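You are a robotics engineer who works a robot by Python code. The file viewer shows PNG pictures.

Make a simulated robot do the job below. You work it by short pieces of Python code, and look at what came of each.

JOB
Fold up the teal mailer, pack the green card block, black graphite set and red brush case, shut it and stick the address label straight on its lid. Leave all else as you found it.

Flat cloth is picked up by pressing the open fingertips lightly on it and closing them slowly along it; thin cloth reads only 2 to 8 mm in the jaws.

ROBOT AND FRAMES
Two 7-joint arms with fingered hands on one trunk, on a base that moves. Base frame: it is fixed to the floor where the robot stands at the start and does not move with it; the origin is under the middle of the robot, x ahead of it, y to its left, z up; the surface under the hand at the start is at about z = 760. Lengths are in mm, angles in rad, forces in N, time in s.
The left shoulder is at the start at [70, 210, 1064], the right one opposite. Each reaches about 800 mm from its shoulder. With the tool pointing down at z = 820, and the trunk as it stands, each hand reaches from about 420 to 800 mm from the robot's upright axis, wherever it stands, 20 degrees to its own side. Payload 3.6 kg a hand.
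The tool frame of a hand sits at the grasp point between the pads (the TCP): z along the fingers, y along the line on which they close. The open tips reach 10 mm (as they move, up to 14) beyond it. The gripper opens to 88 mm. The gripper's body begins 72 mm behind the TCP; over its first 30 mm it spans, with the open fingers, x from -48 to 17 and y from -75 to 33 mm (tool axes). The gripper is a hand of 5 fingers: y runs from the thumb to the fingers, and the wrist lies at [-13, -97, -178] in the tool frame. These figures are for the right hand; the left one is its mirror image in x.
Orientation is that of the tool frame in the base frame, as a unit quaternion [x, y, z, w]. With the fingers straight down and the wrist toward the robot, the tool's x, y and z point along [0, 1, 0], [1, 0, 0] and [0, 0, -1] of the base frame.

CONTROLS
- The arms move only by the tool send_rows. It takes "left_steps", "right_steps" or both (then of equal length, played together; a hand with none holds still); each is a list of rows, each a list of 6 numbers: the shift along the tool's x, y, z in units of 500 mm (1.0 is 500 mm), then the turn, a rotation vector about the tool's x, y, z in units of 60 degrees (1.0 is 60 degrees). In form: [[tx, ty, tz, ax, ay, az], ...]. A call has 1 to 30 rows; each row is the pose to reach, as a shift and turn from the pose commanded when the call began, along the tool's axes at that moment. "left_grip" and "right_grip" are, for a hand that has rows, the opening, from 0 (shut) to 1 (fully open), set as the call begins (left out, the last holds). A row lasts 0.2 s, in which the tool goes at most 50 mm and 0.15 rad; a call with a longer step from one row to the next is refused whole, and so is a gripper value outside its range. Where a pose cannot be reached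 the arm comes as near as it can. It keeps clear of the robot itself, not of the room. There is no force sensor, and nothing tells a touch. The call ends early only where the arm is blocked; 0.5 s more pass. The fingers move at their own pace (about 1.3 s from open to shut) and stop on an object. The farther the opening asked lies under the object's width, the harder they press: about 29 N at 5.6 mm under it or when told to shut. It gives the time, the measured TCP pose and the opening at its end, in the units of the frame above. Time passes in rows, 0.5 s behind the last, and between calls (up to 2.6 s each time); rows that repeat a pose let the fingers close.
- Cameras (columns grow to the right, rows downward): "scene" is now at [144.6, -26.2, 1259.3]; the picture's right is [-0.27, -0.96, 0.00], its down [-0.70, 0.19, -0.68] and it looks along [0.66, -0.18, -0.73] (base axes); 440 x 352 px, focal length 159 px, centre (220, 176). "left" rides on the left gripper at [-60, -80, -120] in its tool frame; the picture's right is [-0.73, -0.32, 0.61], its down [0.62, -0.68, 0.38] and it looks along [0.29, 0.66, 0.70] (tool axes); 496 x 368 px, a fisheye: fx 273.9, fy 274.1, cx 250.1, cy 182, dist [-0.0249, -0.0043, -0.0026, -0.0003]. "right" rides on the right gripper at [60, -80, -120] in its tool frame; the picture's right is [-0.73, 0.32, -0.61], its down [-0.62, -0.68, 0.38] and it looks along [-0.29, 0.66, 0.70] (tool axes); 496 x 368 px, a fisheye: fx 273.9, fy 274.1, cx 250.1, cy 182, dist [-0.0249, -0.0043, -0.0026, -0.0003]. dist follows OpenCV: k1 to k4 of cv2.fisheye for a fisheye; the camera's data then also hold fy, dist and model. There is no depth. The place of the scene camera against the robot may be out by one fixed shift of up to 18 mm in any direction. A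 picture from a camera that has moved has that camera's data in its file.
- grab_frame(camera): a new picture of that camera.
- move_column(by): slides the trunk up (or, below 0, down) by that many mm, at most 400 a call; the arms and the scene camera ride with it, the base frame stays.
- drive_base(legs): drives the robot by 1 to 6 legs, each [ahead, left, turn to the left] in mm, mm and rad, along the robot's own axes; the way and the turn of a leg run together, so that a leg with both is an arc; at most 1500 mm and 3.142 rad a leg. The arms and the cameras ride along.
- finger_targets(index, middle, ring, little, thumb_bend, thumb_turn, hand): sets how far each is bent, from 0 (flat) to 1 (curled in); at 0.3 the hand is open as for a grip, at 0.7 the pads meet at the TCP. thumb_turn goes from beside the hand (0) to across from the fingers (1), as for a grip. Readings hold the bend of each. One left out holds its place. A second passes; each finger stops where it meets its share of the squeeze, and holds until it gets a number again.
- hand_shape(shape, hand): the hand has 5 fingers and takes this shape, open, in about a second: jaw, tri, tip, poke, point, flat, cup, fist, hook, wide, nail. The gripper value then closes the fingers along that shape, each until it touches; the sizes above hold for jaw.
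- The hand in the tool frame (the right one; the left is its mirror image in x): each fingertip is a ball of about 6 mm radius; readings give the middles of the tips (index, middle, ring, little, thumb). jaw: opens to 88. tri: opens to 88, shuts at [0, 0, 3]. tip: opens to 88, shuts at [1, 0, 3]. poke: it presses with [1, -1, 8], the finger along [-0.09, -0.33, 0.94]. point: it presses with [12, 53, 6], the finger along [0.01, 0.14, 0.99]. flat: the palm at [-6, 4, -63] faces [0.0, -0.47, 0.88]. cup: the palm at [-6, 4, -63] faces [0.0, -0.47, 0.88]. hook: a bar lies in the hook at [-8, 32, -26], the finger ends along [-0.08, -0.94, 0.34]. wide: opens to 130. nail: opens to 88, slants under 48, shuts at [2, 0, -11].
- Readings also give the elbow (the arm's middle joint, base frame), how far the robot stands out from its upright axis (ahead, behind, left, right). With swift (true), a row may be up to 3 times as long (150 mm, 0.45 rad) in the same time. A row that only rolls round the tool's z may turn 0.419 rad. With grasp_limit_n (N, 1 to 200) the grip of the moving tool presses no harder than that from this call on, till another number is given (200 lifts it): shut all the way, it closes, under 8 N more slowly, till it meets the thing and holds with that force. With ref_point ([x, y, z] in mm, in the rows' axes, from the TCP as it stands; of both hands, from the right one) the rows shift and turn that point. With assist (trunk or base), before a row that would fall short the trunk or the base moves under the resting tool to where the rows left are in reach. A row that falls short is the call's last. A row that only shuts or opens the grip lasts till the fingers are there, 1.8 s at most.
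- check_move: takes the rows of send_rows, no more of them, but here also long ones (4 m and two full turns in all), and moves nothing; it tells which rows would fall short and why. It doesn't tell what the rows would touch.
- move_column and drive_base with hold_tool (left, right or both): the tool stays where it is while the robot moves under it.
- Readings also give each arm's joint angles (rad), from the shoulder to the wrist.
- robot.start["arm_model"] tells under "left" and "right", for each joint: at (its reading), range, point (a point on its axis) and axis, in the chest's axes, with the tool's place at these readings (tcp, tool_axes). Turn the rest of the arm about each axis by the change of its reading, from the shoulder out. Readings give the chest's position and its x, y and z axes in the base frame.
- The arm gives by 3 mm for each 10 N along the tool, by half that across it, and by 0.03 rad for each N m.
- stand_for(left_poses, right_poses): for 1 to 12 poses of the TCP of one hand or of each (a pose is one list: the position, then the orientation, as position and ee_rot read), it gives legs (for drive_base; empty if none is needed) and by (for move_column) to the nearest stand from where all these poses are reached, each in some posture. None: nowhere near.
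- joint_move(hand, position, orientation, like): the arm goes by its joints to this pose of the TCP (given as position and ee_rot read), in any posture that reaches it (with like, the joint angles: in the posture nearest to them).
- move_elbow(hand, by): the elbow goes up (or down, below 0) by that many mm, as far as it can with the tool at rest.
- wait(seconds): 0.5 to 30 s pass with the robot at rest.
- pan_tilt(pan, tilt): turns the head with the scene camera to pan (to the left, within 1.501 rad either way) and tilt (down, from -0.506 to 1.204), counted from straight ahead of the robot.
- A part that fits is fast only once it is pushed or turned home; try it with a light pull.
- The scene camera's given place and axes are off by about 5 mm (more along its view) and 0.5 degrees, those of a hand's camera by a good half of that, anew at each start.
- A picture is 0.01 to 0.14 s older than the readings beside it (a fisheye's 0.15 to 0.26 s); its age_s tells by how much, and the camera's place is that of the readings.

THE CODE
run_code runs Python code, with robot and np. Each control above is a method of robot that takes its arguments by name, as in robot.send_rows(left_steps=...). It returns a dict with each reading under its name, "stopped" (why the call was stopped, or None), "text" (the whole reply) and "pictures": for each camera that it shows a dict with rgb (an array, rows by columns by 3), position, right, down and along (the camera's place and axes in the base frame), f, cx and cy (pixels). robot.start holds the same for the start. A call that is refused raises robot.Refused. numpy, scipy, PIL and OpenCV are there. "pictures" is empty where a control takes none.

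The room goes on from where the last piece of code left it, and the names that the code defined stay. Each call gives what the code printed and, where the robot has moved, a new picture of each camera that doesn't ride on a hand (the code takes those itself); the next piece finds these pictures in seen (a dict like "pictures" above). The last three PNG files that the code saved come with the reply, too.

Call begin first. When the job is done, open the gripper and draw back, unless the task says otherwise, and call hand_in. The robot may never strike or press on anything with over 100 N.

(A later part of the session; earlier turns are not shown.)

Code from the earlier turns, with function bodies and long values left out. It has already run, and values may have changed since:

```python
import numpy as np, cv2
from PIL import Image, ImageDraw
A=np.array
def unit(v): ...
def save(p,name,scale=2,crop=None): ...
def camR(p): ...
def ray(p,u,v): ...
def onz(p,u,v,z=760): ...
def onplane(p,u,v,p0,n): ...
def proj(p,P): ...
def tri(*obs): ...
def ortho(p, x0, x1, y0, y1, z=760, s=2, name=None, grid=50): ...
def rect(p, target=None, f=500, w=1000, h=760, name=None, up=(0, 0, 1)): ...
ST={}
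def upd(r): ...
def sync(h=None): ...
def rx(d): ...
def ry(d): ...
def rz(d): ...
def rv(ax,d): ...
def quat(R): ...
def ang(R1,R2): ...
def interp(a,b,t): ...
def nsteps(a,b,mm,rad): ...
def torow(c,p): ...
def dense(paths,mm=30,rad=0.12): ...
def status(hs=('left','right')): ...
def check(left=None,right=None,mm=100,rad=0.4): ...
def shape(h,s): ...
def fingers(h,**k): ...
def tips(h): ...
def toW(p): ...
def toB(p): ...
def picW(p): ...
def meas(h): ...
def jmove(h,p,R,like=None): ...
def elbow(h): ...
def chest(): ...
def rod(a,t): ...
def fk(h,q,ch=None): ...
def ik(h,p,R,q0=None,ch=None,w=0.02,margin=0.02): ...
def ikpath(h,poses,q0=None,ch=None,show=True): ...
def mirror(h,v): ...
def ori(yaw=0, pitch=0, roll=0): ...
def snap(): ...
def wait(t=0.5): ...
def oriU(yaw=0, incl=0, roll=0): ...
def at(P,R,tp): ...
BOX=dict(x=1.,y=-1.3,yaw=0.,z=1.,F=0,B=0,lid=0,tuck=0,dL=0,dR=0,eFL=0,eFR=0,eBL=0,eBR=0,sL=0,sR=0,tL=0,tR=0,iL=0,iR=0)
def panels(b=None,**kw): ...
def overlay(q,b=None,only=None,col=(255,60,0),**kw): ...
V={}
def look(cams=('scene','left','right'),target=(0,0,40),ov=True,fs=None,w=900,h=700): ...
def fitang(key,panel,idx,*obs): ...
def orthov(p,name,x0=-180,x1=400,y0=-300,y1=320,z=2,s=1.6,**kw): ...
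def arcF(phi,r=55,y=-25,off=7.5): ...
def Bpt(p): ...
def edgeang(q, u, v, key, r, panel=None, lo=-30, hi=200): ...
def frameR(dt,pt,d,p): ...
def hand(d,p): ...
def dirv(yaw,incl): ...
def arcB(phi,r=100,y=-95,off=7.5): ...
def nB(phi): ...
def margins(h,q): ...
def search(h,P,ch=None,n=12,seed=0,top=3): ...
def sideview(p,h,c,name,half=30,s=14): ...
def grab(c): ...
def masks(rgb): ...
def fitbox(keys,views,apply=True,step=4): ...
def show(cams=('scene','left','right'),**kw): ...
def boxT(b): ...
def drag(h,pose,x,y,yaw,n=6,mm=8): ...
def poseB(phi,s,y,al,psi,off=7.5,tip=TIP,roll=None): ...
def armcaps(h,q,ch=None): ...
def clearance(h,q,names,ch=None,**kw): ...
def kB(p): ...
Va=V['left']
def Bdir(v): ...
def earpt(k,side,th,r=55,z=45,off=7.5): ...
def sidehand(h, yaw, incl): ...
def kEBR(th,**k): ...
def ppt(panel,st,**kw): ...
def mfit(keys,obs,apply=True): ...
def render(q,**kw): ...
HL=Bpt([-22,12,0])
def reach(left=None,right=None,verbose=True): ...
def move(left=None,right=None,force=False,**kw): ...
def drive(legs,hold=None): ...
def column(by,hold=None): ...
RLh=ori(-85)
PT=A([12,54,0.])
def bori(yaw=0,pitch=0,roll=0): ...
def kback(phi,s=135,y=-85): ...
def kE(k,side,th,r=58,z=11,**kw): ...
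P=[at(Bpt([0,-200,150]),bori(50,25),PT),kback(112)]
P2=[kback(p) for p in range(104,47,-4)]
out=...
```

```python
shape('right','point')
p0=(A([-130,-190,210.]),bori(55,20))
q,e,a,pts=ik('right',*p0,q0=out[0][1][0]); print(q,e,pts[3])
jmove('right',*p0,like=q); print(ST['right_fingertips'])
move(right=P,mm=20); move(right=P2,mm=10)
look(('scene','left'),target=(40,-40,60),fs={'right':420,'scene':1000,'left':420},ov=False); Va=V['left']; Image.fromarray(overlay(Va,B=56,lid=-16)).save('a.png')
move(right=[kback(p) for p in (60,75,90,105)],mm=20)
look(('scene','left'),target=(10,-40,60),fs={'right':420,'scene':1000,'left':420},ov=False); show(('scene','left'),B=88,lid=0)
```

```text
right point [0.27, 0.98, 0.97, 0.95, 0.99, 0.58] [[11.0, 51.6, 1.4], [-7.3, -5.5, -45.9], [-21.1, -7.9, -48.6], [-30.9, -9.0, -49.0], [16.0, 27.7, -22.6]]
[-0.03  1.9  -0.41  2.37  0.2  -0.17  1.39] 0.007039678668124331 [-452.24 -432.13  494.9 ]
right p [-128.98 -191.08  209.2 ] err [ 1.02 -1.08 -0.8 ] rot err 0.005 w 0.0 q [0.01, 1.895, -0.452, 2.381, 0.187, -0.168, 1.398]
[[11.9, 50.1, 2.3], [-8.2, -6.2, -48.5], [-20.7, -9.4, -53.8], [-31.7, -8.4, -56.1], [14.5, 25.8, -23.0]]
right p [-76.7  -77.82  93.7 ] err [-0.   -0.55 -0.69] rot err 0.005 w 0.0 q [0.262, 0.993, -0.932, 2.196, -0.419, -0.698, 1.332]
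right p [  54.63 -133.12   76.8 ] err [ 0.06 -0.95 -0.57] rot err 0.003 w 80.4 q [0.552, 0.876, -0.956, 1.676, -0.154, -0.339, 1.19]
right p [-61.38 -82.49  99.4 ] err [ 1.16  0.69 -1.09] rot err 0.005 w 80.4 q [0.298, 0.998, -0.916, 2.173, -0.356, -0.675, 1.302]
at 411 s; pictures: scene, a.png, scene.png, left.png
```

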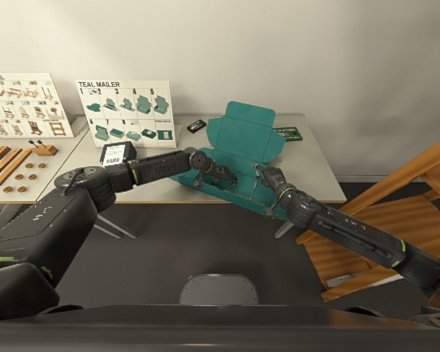

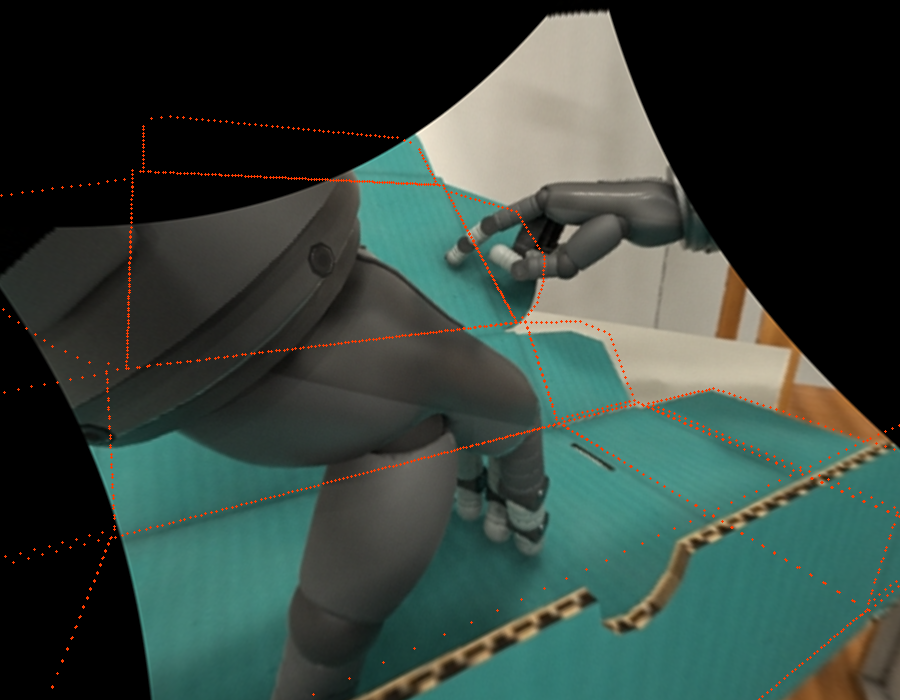

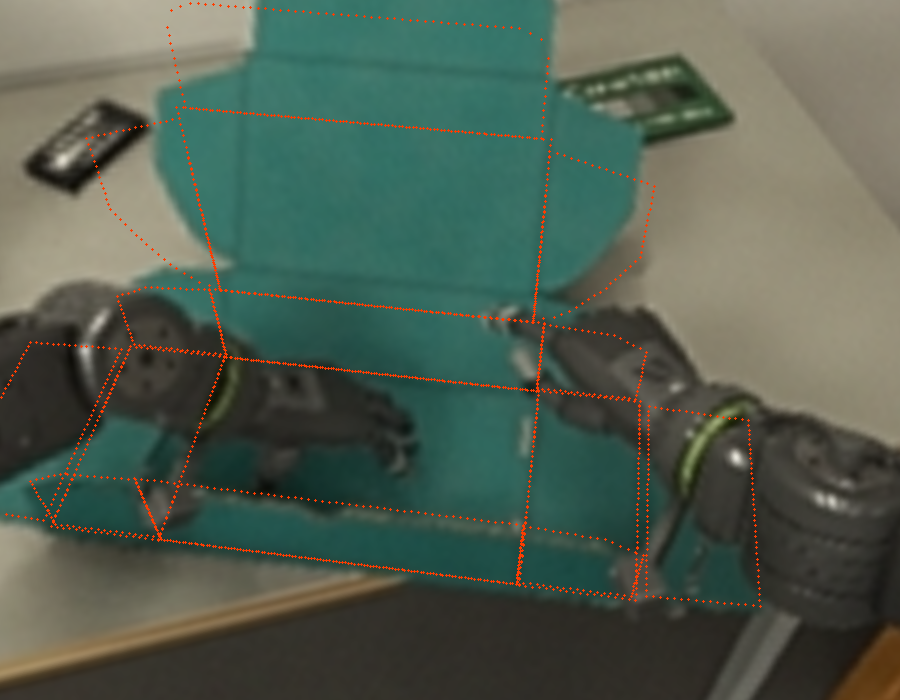

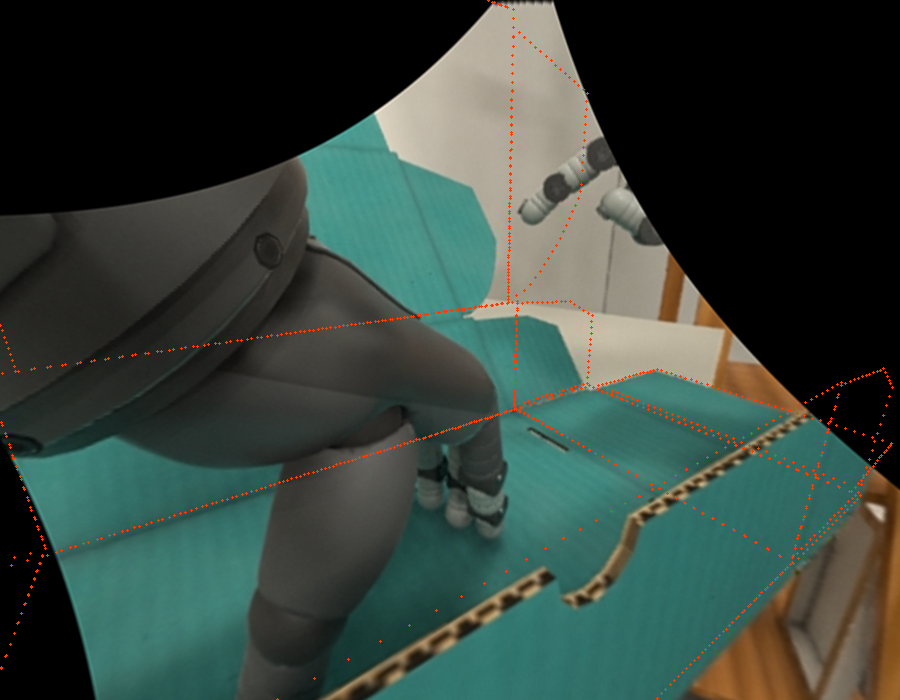

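```python
mfit(['B','lid','F'],[('left',465,317,'B',(73,-110)),('left',392,153,'lid',(152,-110)),('scene',247,55,'lid',(152,110)),('scene',553,77,'lid',(152,-110)),('left',720,465,'F',(73,-110),(73,110)),('left',450,620,'F',(73,-110),(73,110))])
Vb=V['left']; V['left']=Va; mfit(['B','lid'],[('left',507,331,'B',(73,-110)),('left',438,178,'lid',(152,-110))],apply=False); V['left']=Vb
print(ST['right_fingertips'])
```

```text
{'B': 48.5, 'lid': 1.3, 'F': 88.9} rms 2.2 max 4.1
{'B': 45.3, 'lid': 1.0} rms 2.0 max 3.2
[[11.6, 53.9, 0.5], [-8.2, -6.2, -48.5], [-20.7, -9.4, -53.8], [-31.7, -8.4, -56.1], [14.5, 25.8, -23.0]]
at 411 s; pictures: none, as the robot has not moved
```

```python
BOX.update(B=48.5,lid=1,F=89)
def kB(p,y=-97,off=7.5): return poseB(p,np.interp(p,[50,90,130],[95,78,70]),y,np.interp(p,[50,90],[3,0]),np.interp(p,[50,90,130],[-12,-22,-30]),off=off)
PB=[kB(48,y=-215,off=16),kB(48,off=16)]+[kB(p) for p in (60,80,100,115,130)]
out=search('right',PB,n=14)
RL2=bori(-25); H2=Bpt([-28,-45,0]); H2[2]=4
q,e,a,pts=ik('left',H2,RL2); print(q,pts[3],[clearance('left',q,['lid','tuck','dL'],B=b,lid=0) for b in(110,120,130)])
```

```text
[ 0.86  0.3  -1.38  1.56  0.62 -0.92  0.48] [-247.18  347.83  215.88] [(60, 'lid', 2), (24, 'tuck', 1), (-20, 'tuck', 1)]
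at 411 s; pictures: none, as the robot has not moved
```

```python
ikpath('right',PB,q0=[0.6,0.7,-0.7,1.1,2.4,-1.2,0.4]); print()
ikpath('right',PB,q0=[0.8,0.9,-1.2,1.3,-0.6,1.0,-2.7]); print()
ikpath('right',PB,q0=[0.8,0.9,-1.2,1.3,-0.6,1.0,2.9]);
```

```text
[   5. -241.  101.] e 8.8 a 0.07 q [ 0.85  0.79 -1.2   0.58  2.84 -1.39  0.26] elb [-295. -335.  261.] wr [ -57. -430.  120.]
[  50. -132.  101.] e 0.7 a 0.00 q [ 0.97  0.47 -1.27  0.31  2.84 -1.39  0.26] elb [-239. -252.  254.] wr [   4. -329.  110.]
[  23. -120.  112.] e 0.0 a 0.00 q [ 0.73  0.65 -0.8   0.87  2.4  -1.18  0.32] elb [-294. -307.  230.] wr [ -18. -318.  134.]
[ -13. -105.  108.] e 0.0 a 0.00 q [ 0.54  0.75 -0.65  1.24  2.16 -1.01  0.23] elb [-338. -333.  217.] wr [ -53. -297.  158.]
[-44. -91.  94.] e 0.0 a 0.00 q [ 0.35  0.81 -0.55  1.55  1.93 -0.8   0.13] elb [-379. -349.  208.] wr [-100. -271.  168.]
[-63. -81.  77.] e 0.0 a 0.00 q [ 0.21  0.84 -0.51  1.72  1.73 -0.61  0.06] elb [-409. -356.  202.] wr [-140. -249.  162.]
[-77. -74.  55.] e 0.0 a 0.00 q [ 0.09  0.84 -0.52  1.83  1.5  -0.4  -0.01] elb [-435. -356.  195.] wr [-178. -227.  143.]

[   5. -241.  101.] e 8.5 a 0.06 q [ 0.97  0.79 -1.56  0.56 -0.    1.39 -2.97] elb [-285. -335.  275.] wr [ -56. -430.  119.]
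[  50. -132.  101.] e 0.7 a 0.00 q [ 1.02  0.47 -1.56  0.3  -0.02  1.39 -2.93] elb [-236. -251.  258.] wr [   4. -329.  110.]
[  23. -120.  112.] e 0.0 a 0.00 q [ 0.76  0.67 -0.89  0.87 -0.66  1.16 -2.85] elb [-292. -311.  236.] wr [ -18. -318.  133.]
[ -13. -105.  108.] e 0.0 a 0.00 q [ 0.48  0.68 -0.49  1.24 -1.12  1.08 -2.87] elb [-342. -319.  200.] wr [ -53. -297.  158.]
[-44. -91.  94.] e 0.0 a 0.00 q [ 0.26  0.65 -0.29  1.55 -1.44  0.98 -2.95] elb [-389. -315.  173.] wr [-100. -271.  168.]
[-63. -81.  77.] e 2.6 a 0.03 q [ 0.15  0.76 -0.39  1.75 -1.57  0.7  -2.98] elb [-418. -341.  185.] wr [-142. -244.  168.]
[-77. -74.  55.] e 1.2 a 0.01 q [ 0.47  1.06 -1.08  1.84 -1.57  0.07 -2.98] elb [-390. -392.  260.] wr [-179. -224.  146.]

[   5. -241.  101.] e 14.8 a 0.11 q [ 1.29  0.75 -2.55  0.73  0.82  1.39  2.98] elb [-260. -334.  321.] wr [ -68. -425.  119.]
[  50. -132.  101.] e 11.8 a 0.09 q [ 1.31  0.55 -2.55  0.74  0.94  1.25  2.98] elb [-225. -283.  315.] wr [ -18. -322.  112.]
[  23. -120.  112.] e 0.0 a 0.00 q [ 1.3   0.68 -2.22  0.87  0.51  1.13  2.95] elb [-241. -312.  323.] wr [ -18. -318.  133.]
[ -13. -105.  108.] e 0.0 a 0.00 q [ 1.35  0.86 -2.11  1.24  0.32  0.81  2.65] elb [-270. -354.  345.] wr [ -53. -297.  158.]
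[-44. -91.  94.] e 0.0 a 0.00 q [ 1.28  1.01 -1.97  1.55  0.19  0.47  2.35] elb [-305. -383.  345.] wr [-100. -271.  168.]
[-63. -81.  77.] e 0.0 a 0.00 q [ 1.07  1.09 -1.74  1.72  0.18  0.22  2.02] elb [-335. -396.  323.] wr [-140. -249.  162.]
[-77. -74.  55.] e 0.0 a 0.00 q [ 0.61  1.08 -1.26  1.83  0.05  0.03  1.74] elb [-377. -396.  275.] wr [-178. -227.  143.]
at 411 s; pictures: none, as the robot has not moved
```

```python
def kB(p,y=-97,off=7.5): return poseB(p,np.interp(p,[50,90,130],[100,80,70]),y,np.interp(p,[50,70,90],[7,3,0]),np.interp(p,[50,90,130],[5,-15,-30]),off=off)
PB=[poseB(48,100,-205,14,12,off=18),poseB(48,100,-150,12,8,off=18),kB(48,off=14)]+[kB(p) for p in (60,80,100,115,130)]
out=search('right',PB,n=16)
```

```text
margin 0.30
    [ 0.93  0.94 -1.78  0.99 -2.45 -1.07 -0.21] elb [-320. -368.  281.] wr [-117. -385.   71.]
    [ 1.05  0.83 -1.95  0.96 -2.38 -1.04 -0.23] elb [-287. -345.  286.] wr [ -83. -346.   77.]
    [ 1.08  0.67 -2.    0.8  -2.4  -1.11 -0.17] elb [-259. -306.  276.] wr [ -47. -309.   74.]
    [ 1.15  0.74 -2.05  0.96 -2.44 -1.08 -0.39] elb [-262. -325.  297.] wr [ -54. -309.   92.]
    [ 1.3   0.82 -2.18  1.18 -2.53 -0.95 -0.72] elb [-266. -346.  332.] wr [ -65. -302.  124.]
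    [ 1.41  0.93 -2.23  1.48 -2.53 -0.64 -1.13] elb [-284. -370.  358.] wr [-100. -279.  150.]
    [ 1.33  1.03 -2.11  1.68 -2.37 -0.37 -1.61] elb [-309. -387.  350.] wr [-138. -254.  154.]
    [ 0.68  1.09 -1.35  1.83 -2.23 -0.05 -2.24] elb [-371. -397.  283.] wr [-178. -227.  143.]
margin 0.25
    [ 0.28  0.58 -0.11  0.99  2.31 -1.11  0.47] elb [-381. -304.  168.] wr [-117. -385.   71.]
    [ 0.37  0.51 -0.17  0.96  2.2  -1.1   0.5 ] elb [-354. -284.  168.] wr [ -83. -345.   77.]
    [ 0.52  0.44 -0.29  0.8   2.23 -1.16  0.44] elb [-316. -262.  178.] wr [ -47. -309.   74.]
    [ 0.47  0.51 -0.34  0.96  2.24 -1.15  0.3 ] elb [-332. -280.  178.] wr [ -54. -309.   92.]
    [ 0.42  0.63 -0.42  1.18  2.17 -1.08  0.11] elb [-351. -308.  185.] wr [ -65. -302.  124.]
    [ 0.29  0.71 -0.4   1.48  1.95 -0.9   0.02] elb [-386. -329.  185.] wr [-100. -279.  150.]
    [ 0.15  0.75 -0.38  1.68  1.74 -0.71 -0.03] elb [-417. -337.  182.] wr [-138. -254.  154.]
    [ 0.03  0.75 -0.39  1.83  1.45 -0.5  -0.03] elb [-446. -339.  177.] wr [-178. -227.  143.]
margin 0.04
    [ 1.03  0.92 -1.98  0.99  0.83  1.11  2.87] elb [-308. -365.  291.] wr [-117. -385.   71.]
    [ 1.09  0.81 -2.03  0.96  0.82  1.06  2.89] elb [-282. -343.  291.] wr [ -83. -346.   76.]
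    [ 1.1   0.66 -2.05  0.8   0.79  1.12  2.96] elb [-256. -305.  279.] wr [ -47. -309.   74.]
    [ 1.13  0.75 -2.01  0.96  0.66  1.07  2.77] elb [-265. -326.  294.] wr [ -54. -309.   92.]
    [ 1.19  0.86 -1.96  1.18  0.42  0.9   2.52] elb [-280. -353.  316.] wr [ -65. -302.  124.]
    [ 1.18  1.   -1.87  1.48  0.24  0.57  2.26] elb [-309. -381.  328.] wr [-100. -279.  150.]
    [ 1.03  1.08 -1.7   1.68  0.21  0.29  1.98] elb [-336. -394.  317.] wr [-138. -254.  154.]
    [ 0.61  1.08 -1.26  1.83  0.07  0.03  1.71] elb [-377. -396.  275.] wr [-178. -227.  143.]
at 411 s; pictures: none, as the robot has not moved
```

```python
def kB(p,y=-97,off=7.5): return poseB(p,np.interp(p,[50,90,130],[102,80,70]),y,np.interp(p,[50,70,90],[8,3,0]),np.interp(p,[50,90,130],[1,-17,-30]),off=off)
PB=[poseB(48,104,-205,16,5,off=16),poseB(48,104,-150,13,3,off=16),kB(48,off=13)]
ikpath('right',PB,q0=out[1][1][0])
move(right=[(A([-120,-160,170.]),bori(50,25)),(A([-110,-220,200.]),bori(55,20))]); shape('right','jaw')
p0=(PB[0][0]+A([-40,-10,70]),PB[0][1]); q,e,a,pts=ik('right',*p0,q0=out[1][1][0]); print(p0[0],q,e)
jmove('right',*p0,like=q)
move(right=PB[0],mm=20)
move(left=[(HL+A([0,0,30]),RLh),(H2+A([0,15,70]),bori(-45))],mm=20); move(left=(H2+A([0,0,30]),RL2),lg=0.62)
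look(target=(40,-80,60),fs={'right':420,'scene':1000,'left':420})
```

```text
[   8. -224.  105.] e 0.0 a 0.00 q [ 0.31  0.64 -0.15  1.04  2.21 -1.1   0.56] elb [-377. -318.  181.] wr [-105. -393.  100.]
[  29. -176.  105.] e 0.0 a 0.00 q [ 0.41  0.57 -0.24  0.99  2.17 -1.1   0.56] elb [-349. -297.  179.] wr [ -73. -351.   98.]
[  47. -130.  105.] e 0.0 a 0.00 q [ 0.55  0.48 -0.35  0.83  2.21 -1.15  0.49] elb [-313. -271.  186.] wr [ -39. -313.   91.]
right p [-109.54 -219.21  198.2 ] err [ 0.46  0.79 -1.8 ] rot err 0.004 w 80.4 q [0.148, 1.785, -0.559, 2.258, 1.052, -0.143, 0.461]
right jaw [0.31, 0.33, 0.36, 0.41, 0.33, 1.0] [[5.3, 47.9, 3.4], [-8.7, 45.8, 3.7], [-23.3, 43.2, 0.6], [-37.8, 38.3, -12.0], [1.3, -47.0, 2.6]]
[ -32.12 -234.39  175.35] [ 0.08  0.76  0.02  1.44  2.19 -1.03  0.81] 0.00017437123459172033
right p [ -33.03 -234.79  174.3 ] err [-0.91 -0.4  -1.05] rot err 0.005 w 87.1 q [0.068, 0.792, 0.002, 1.45, 2.234, -1.002, 0.785]
right p [   8.07 -224.75  104.4 ] err [ 0.19 -0.36 -0.95] rot err 0.004 w 87.1 q [0.295, 0.627, -0.11, 1.059, 2.173, -1.115, 0.579]
left p [-69.81  19.63  75.5 ] err [-1.62  0.34  1.5 ] rot err 0.003 w 82.4 q [1.216, 0.426, -1.602, 1.688, 1.126, -0.791, 0.157]
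left p [-68.95   4.18  35.7 ] err [-0.76 -0.11  1.7 ] rot err 0.005 w 53.8 q [1.063, 0.351, -1.562, 1.67, 0.688, -0.908, 0.672]
at 426 s; pictures: scene, scene.png, left.png, right.png
```

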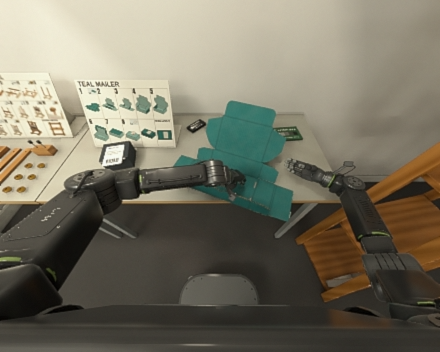

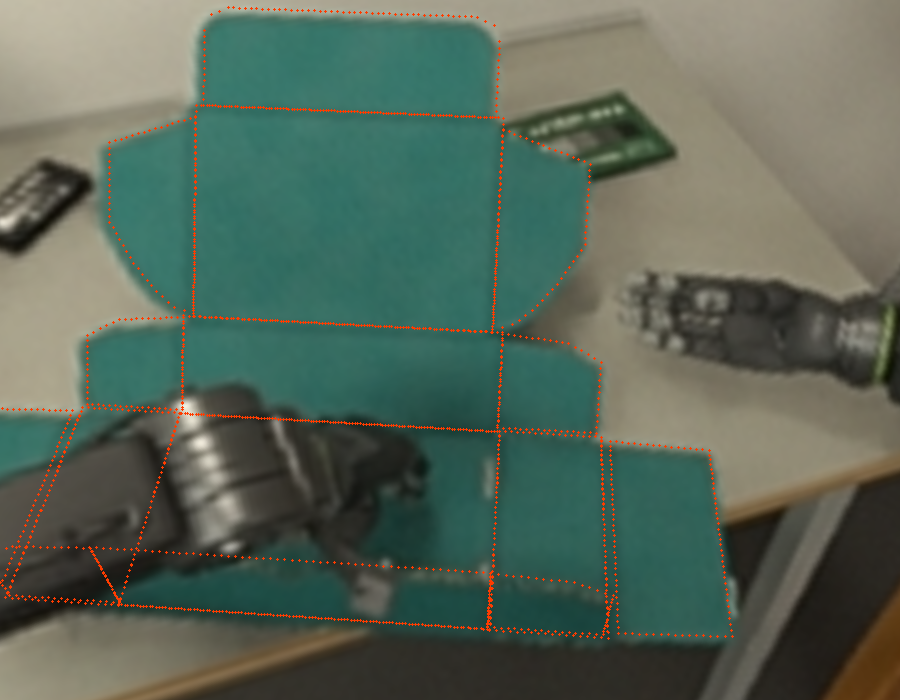

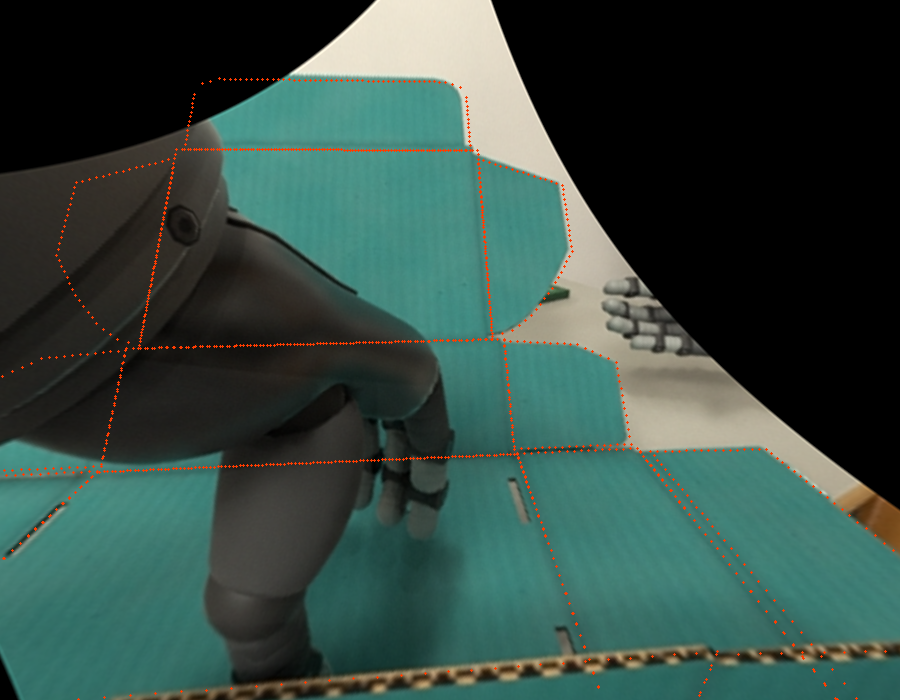

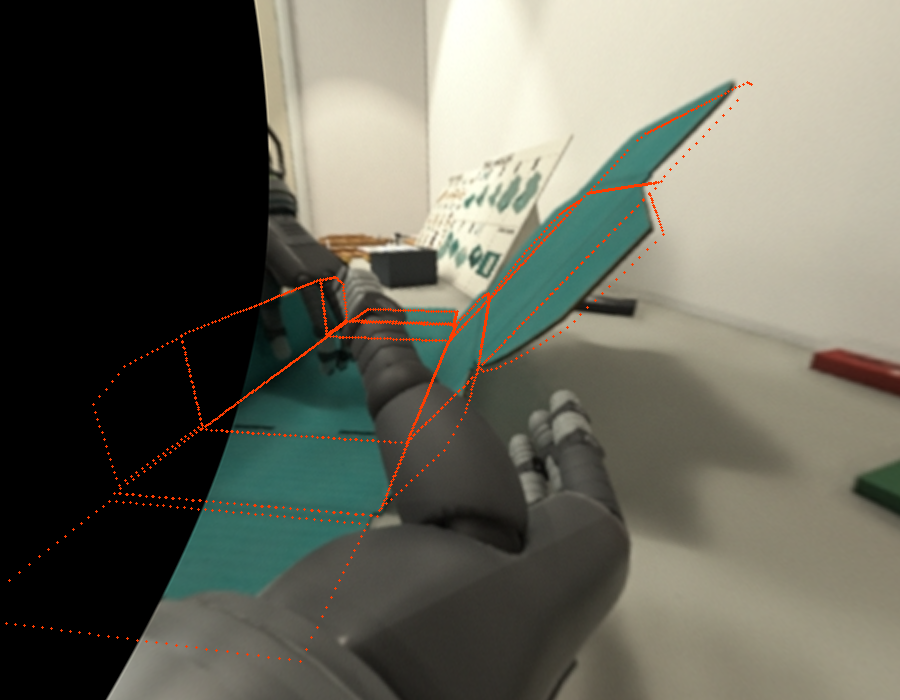

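```python
BOX.update(x=-25,y=37)
move(left=(H2,RL2),mm=6)
move(right=PB[1:],mm=15)
move(right=[kB(p) for p in range(52,101,4)],mm=8,rad=0.08)
look(('left',),target=(40,-40,60),fs={'left':420},ov=False); Image.fromarray(overlay(V['left'],B=100)).save('a.png')
move(right=[kB(p) for p in (90,80,70,58)],mm=12)
look(('left','right'),target=(40,-40,60),fs={'right':420,'left':420},ov=False); fitbox(['B','lid'],[V['left'],V['right']],step=8); show(('left','right'))
```

```text
left p [-68.63   2.83  12.5 ] err [-0.43 -1.47  8.5 ] rot err 0.011 w 53.5 q [1.019, 0.332, -1.573, 1.606, 0.653, -0.855, 0.656]
right p [  47.1  -129.79  104.6 ] err [-0.16  0.06 -0.05] rot err 0.004 w 87.1 q [0.518, 0.447, -0.237, 0.866, 2.087, -1.18, 0.536]
right p [-43.88 -91.19  94.5 ] err [ 0.49 -1.32  1.03] rot err 0.004 w 88.1 q [0.241, 0.632, -0.274, 1.524, 1.782, -0.983, 0.11]
right p [  25.26 -119.61  110.9 ] err [ 0.19 -0.1  -1.45] rot err 0.005 w 86.4 q [0.459, 0.473, -0.234, 0.991, 2.07, -1.183, 0.421]
{'B': 64.3, 'lid': -0.3} 25633
at 435 s; pictures: scene, a.png, left.png, right.png
```

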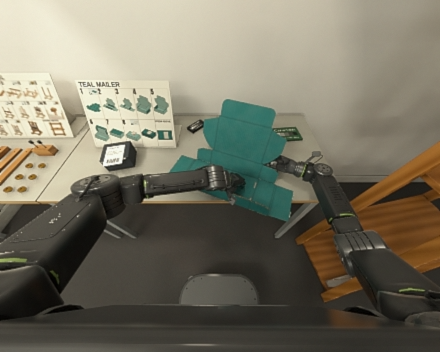

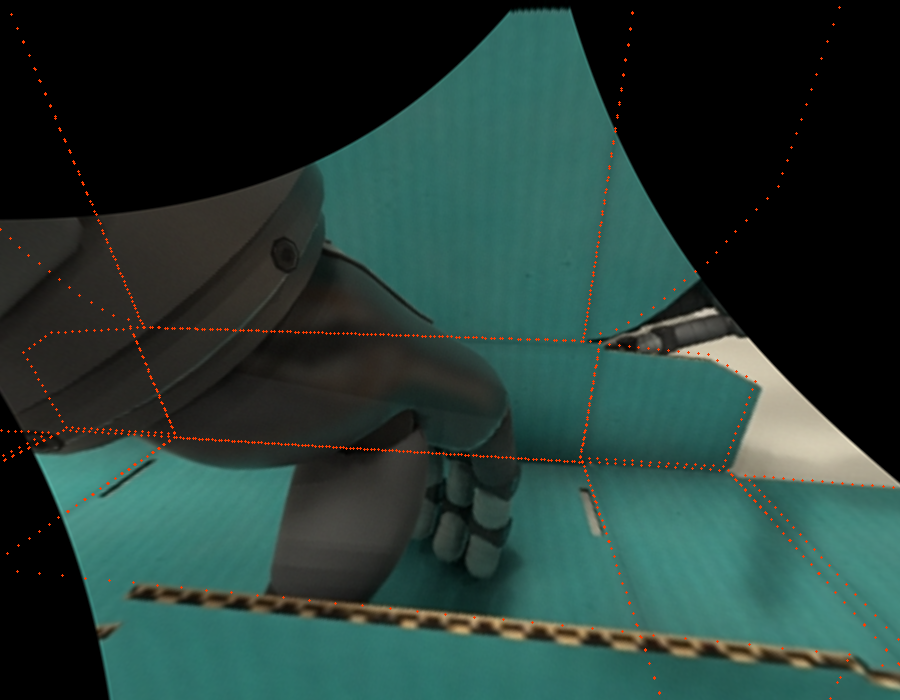

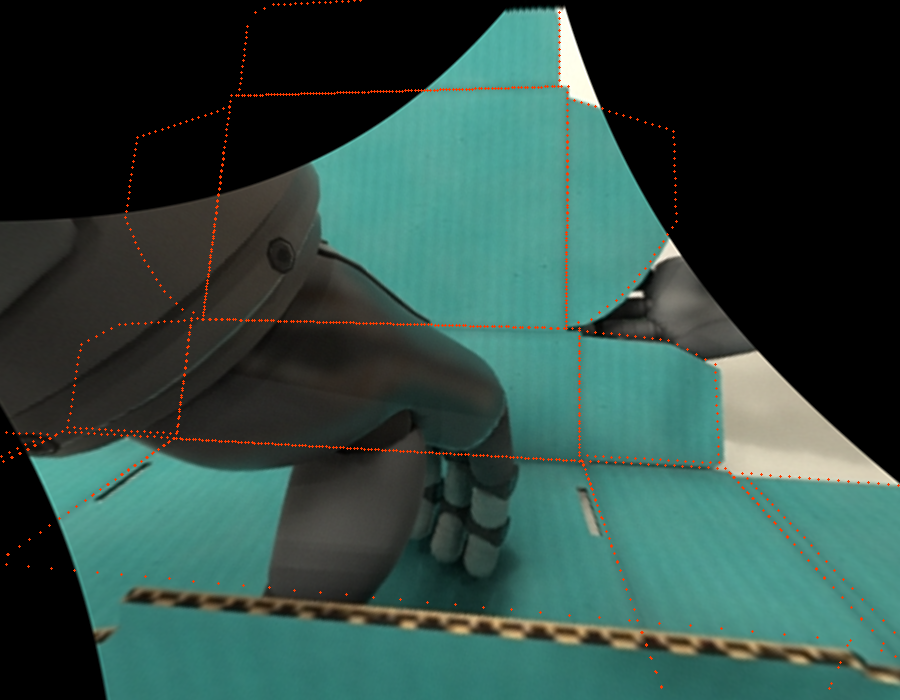

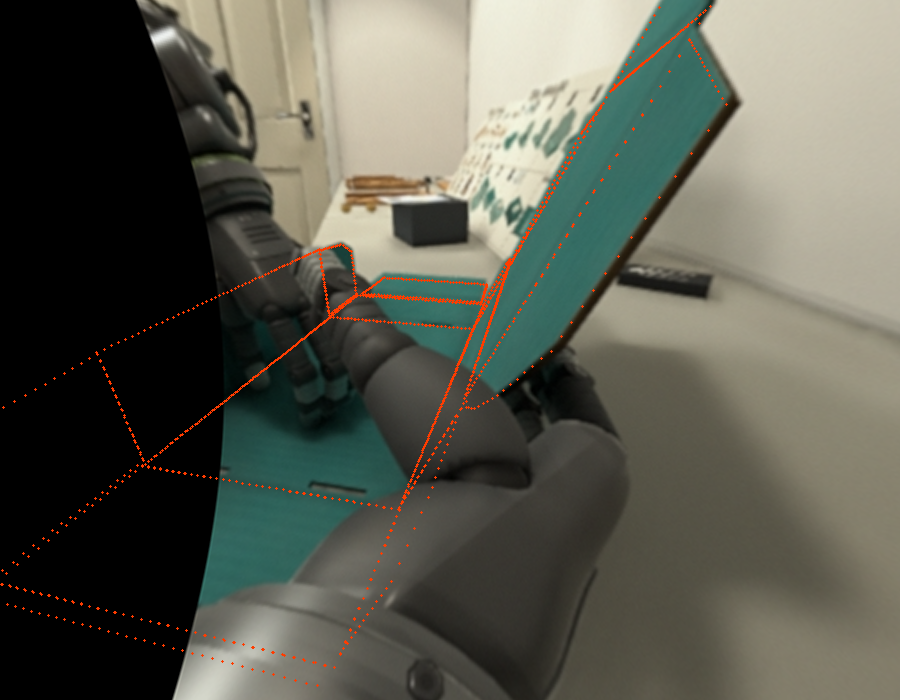

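```python
move(right=[kB(p) for p in list(range(62,125,4))+[126]],mm=8,rad=0.08)
look(('left',),target=(40,-40,60),fs={'left':420},ov=False); Image.fromarray(overlay(V['left'],B=127)).save('a.png')
move(right=[kB(p) for p in (115,105,95)]+[kB(88,y=-105),kB(87,y=-150,off=12),kB(87,y=-215,off=14)],mm=12)
look(('left','right'),target=(40,-40,60),fs={'right':420,'left':420},ov=False); BOX['B']=90; fitbox(['B','lid','dR'],[V['left'],V['right']],step=3); show(('left','right'))
```

```text
right p [-73.25 -73.94  61.8 ] err [0.64 0.1  0.21] rot err 0.006 w 85.3 q [0.014, 0.665, -0.278, 1.817, 1.452, -0.653, -0.024]
right p [ -63.77 -211.21  103.8 ] err [ 0.88 -0.61  0.63] rot err 0.005 w 86.9 q [0.264, 0.798, -0.222, 1.22, 2.159, -1.267, -0.009]
{'B': 83.9, 'lid': -1.5, 'dR': -3.6} 5929
at 444 s; pictures: scene, a.png, left.png, right.png
```

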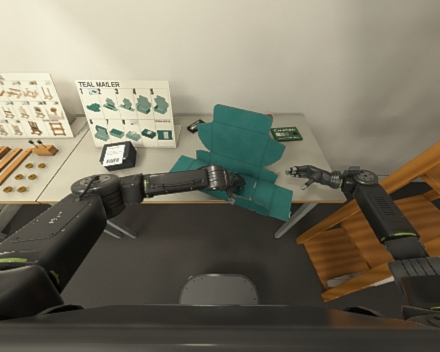

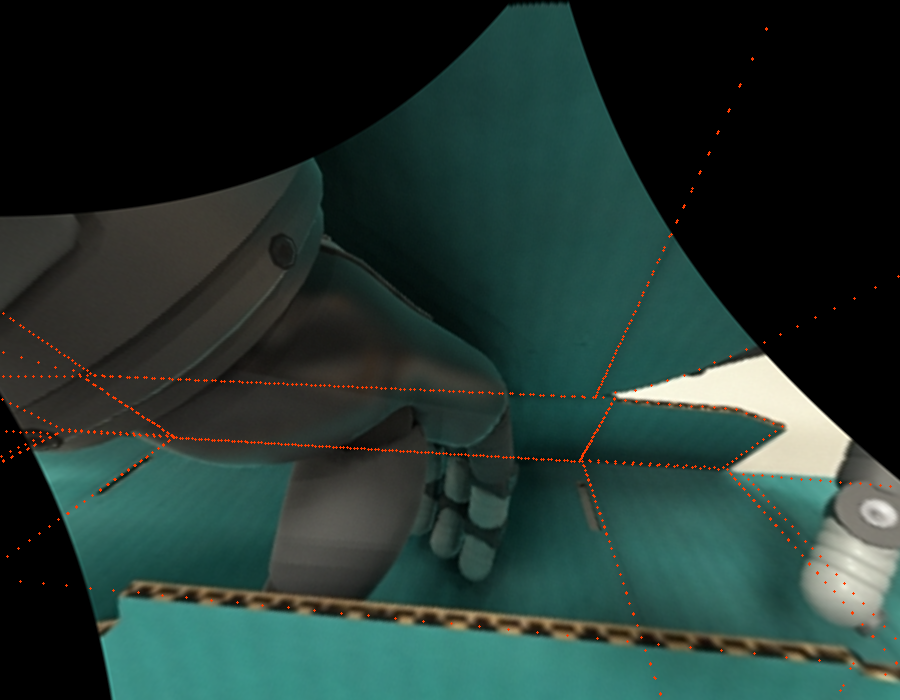

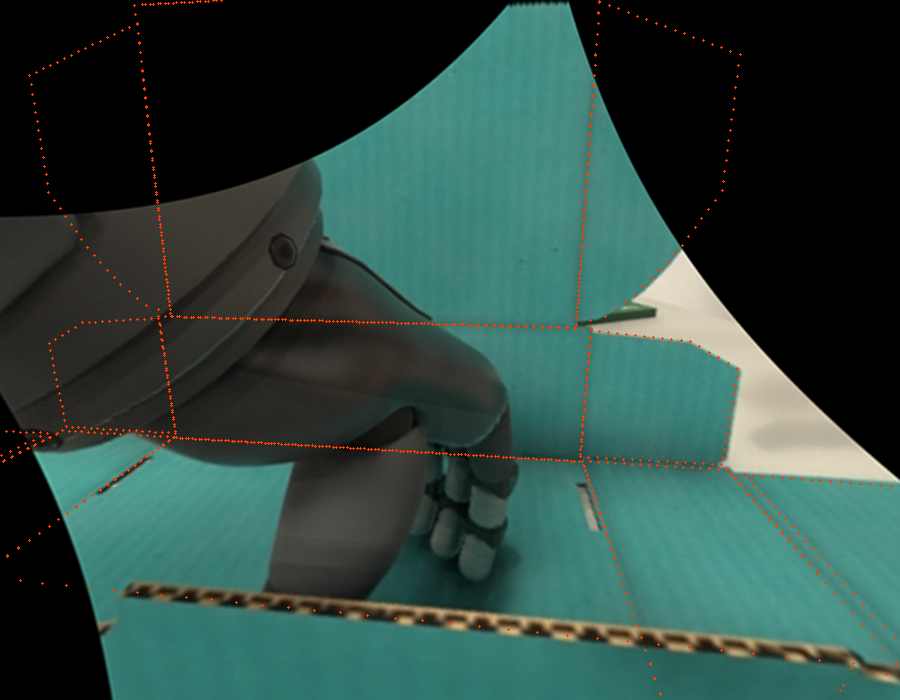

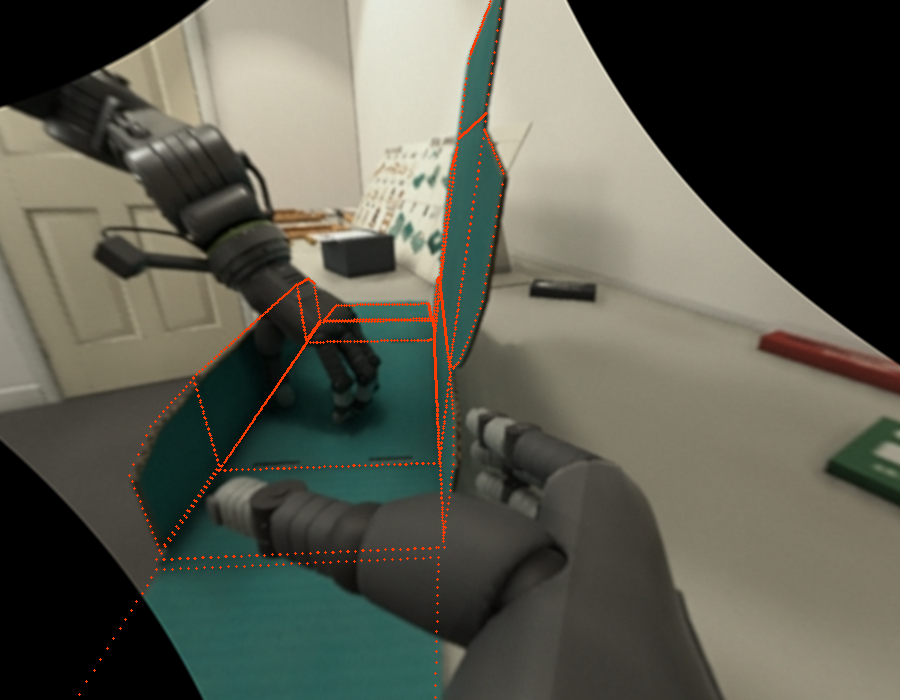

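```python
move(right=kB(84,y=-240,off=20))
fingers('right',thumb_turn=0.0,thumb_bend=0.3); wait(1.0); print(ST['right_fingertips'])
def kB(p,y=-97,off=7.5): return poseB(p,np.interp(p,[50,90,130],[102,78,68]),y,-5,np.interp(p,[50,90,130],[1,-17,-30]),off=off)
move(right=[kB(84,y=-200,off=20),kB(84,y=-100,off=16)],mm=15)
move(right=[kB(p) for p in list(range(88,127,4))+[128]],mm=8,rad=0.08)
look(('left',),target=(40,-40,60),fs={'left':420},ov=False); Image.fromarray(overlay(V['left'],B=130)).save('a.png')
move(right=[kB(p) for p in (120,110,102,95,88)]+[kB(84,y=-105,off=12),kB(84,y=-215,off=18)],mm=8)
look(('left','right'),target=(40,-40,60),fs={'right':420,'left':420},ov=False); BOX['B']=90; fitbox(['B','lid','dR'],[V['left'],V['right']],step=3); show(('left','right'))
```

```text
right p [ -63.87 -238.34  105.  ] err [ 0.25 -0.3   0.68] rot err 0.004 w 86.9 q [0.316, 0.831, -0.271, 1.103, 2.239, -1.332, -0.038]
right [0.32, 0.3, 0.3, 0.31, 0.26, 0.58] [[4.7, 46.4, 2.6], [-8.4, 49.4, 3.5], [-23.0, 49.7, 0.1], [-36.4, 46.7, -15.9], [53.6, -48.2, -13.9]]
[[4.7, 46.4, 2.6], [-8.4, 49.4, 3.5], [-23.0, 49.7, 0.1], [-37.3, 47.3, -17.0], [85.9, -32.0, -50.8]]
right p [ -12.85 -111.88  105.1 ] err [-0.81  0.16  1.49] rot err 0.002 w 118.1 q [0.557, 0.665, -0.578, 1.084, 2.22, -1.175, 0.035]
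right p [-72.88 -75.7   60.8 ] err [1.27 0.95 0.73] rot err 0.006 w 126.4 q [0.241, 0.923, -0.66, 1.798, 1.646, -0.442, -0.002]
right p [ -55.21 -218.1   103.9 ] err [-0.62  0.8   0.49] rot err 0.004 w 124.2 q [0.475, 0.822, -0.482, 0.99, 2.318, -1.389, -0.087]
{'B': 90.5, 'lid': 2.3, 'dR': -4.0} 18117
at 459 s; pictures: scene, a.png, left.png, right.png
```

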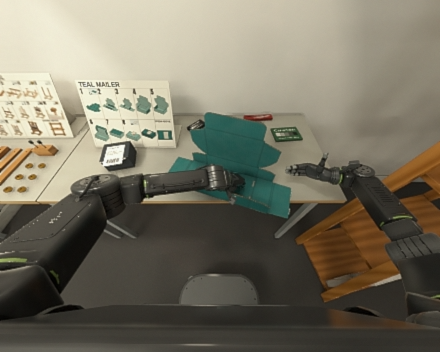

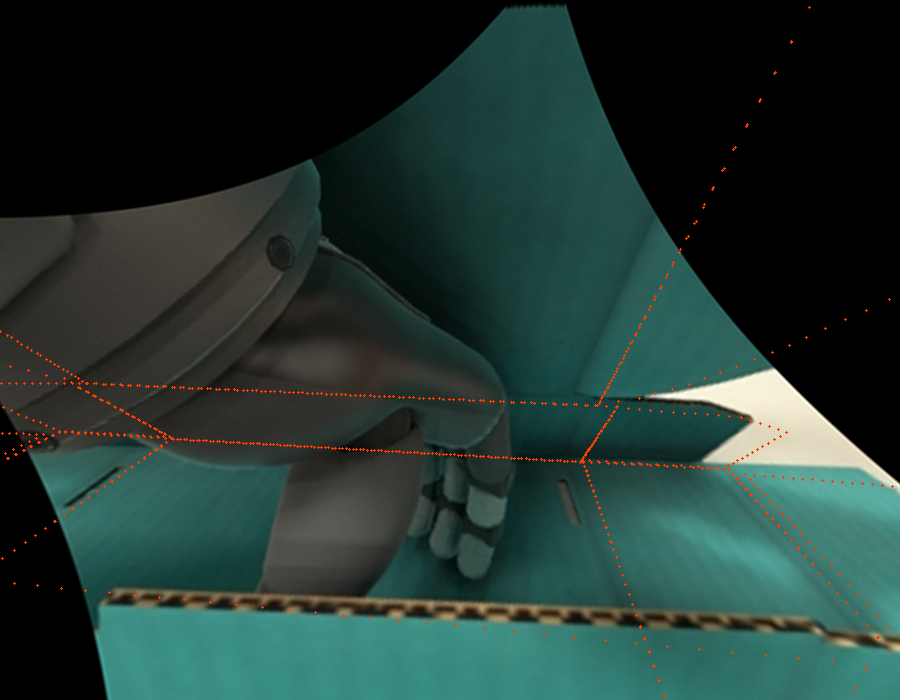

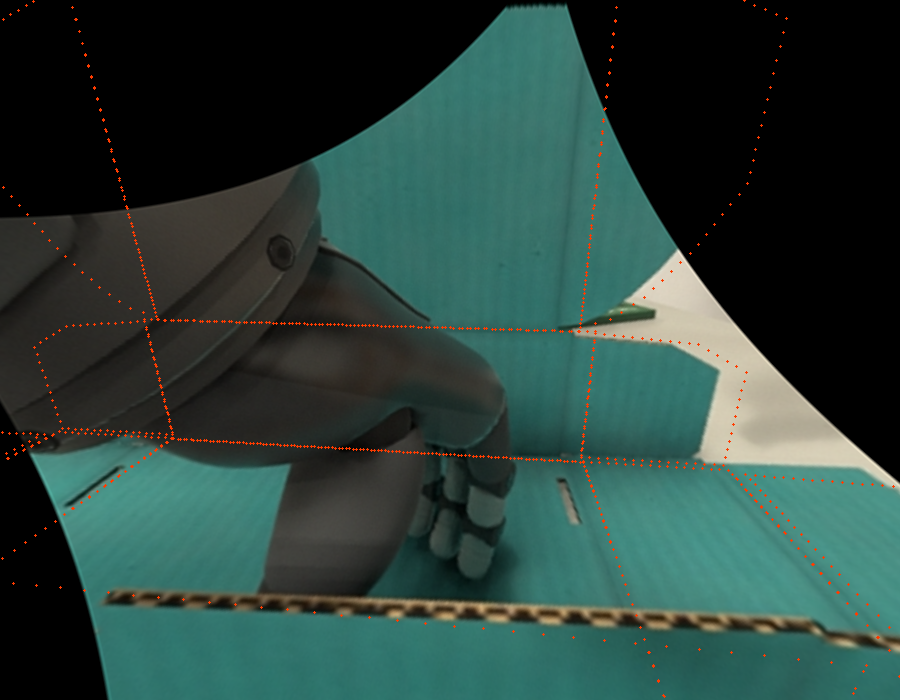

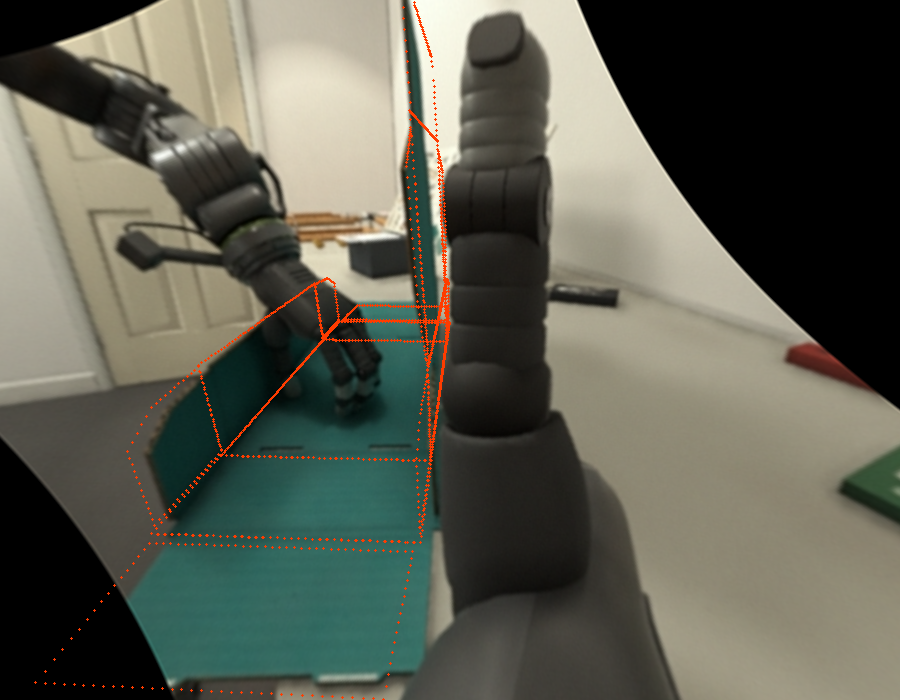

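```python
mfit(['x','y','yaw','B','F'],[('left',561,480,'base',(57,-114)),('left',577,522,'base',(26,-114)),('left',122,467,'base',(57,114)),('left',65,505,'base',(26,114)),
 ('left',860,468,'iR',(71,72)),('left',697,453,'eBR',(72,3)),('left',718,371,'eBR',(72,55)),
 ('left',557,329,'B',(73,-110)),('left',200,599,'F',(73,-110),(73,110)),('left',750,623,'F',(73,-110),(73,110))])
look(('scene',),target=(0,0,60),fs={'scene':1000},ov=False)
fitbox(['lid','dR','dL'],[V['scene'],V['right']],step=2); show()
```

```text
{'x': -26.0, 'y': 43.2, 'yaw': -19.3, 'B': 93.5, 'F': 90.4} rms 0.7 max 1.6
{'lid': 1.1, 'dR': -1.8, 'dL': -1.9} 10955
at 459 s; pictures: scene.png, left.png, right.png
```

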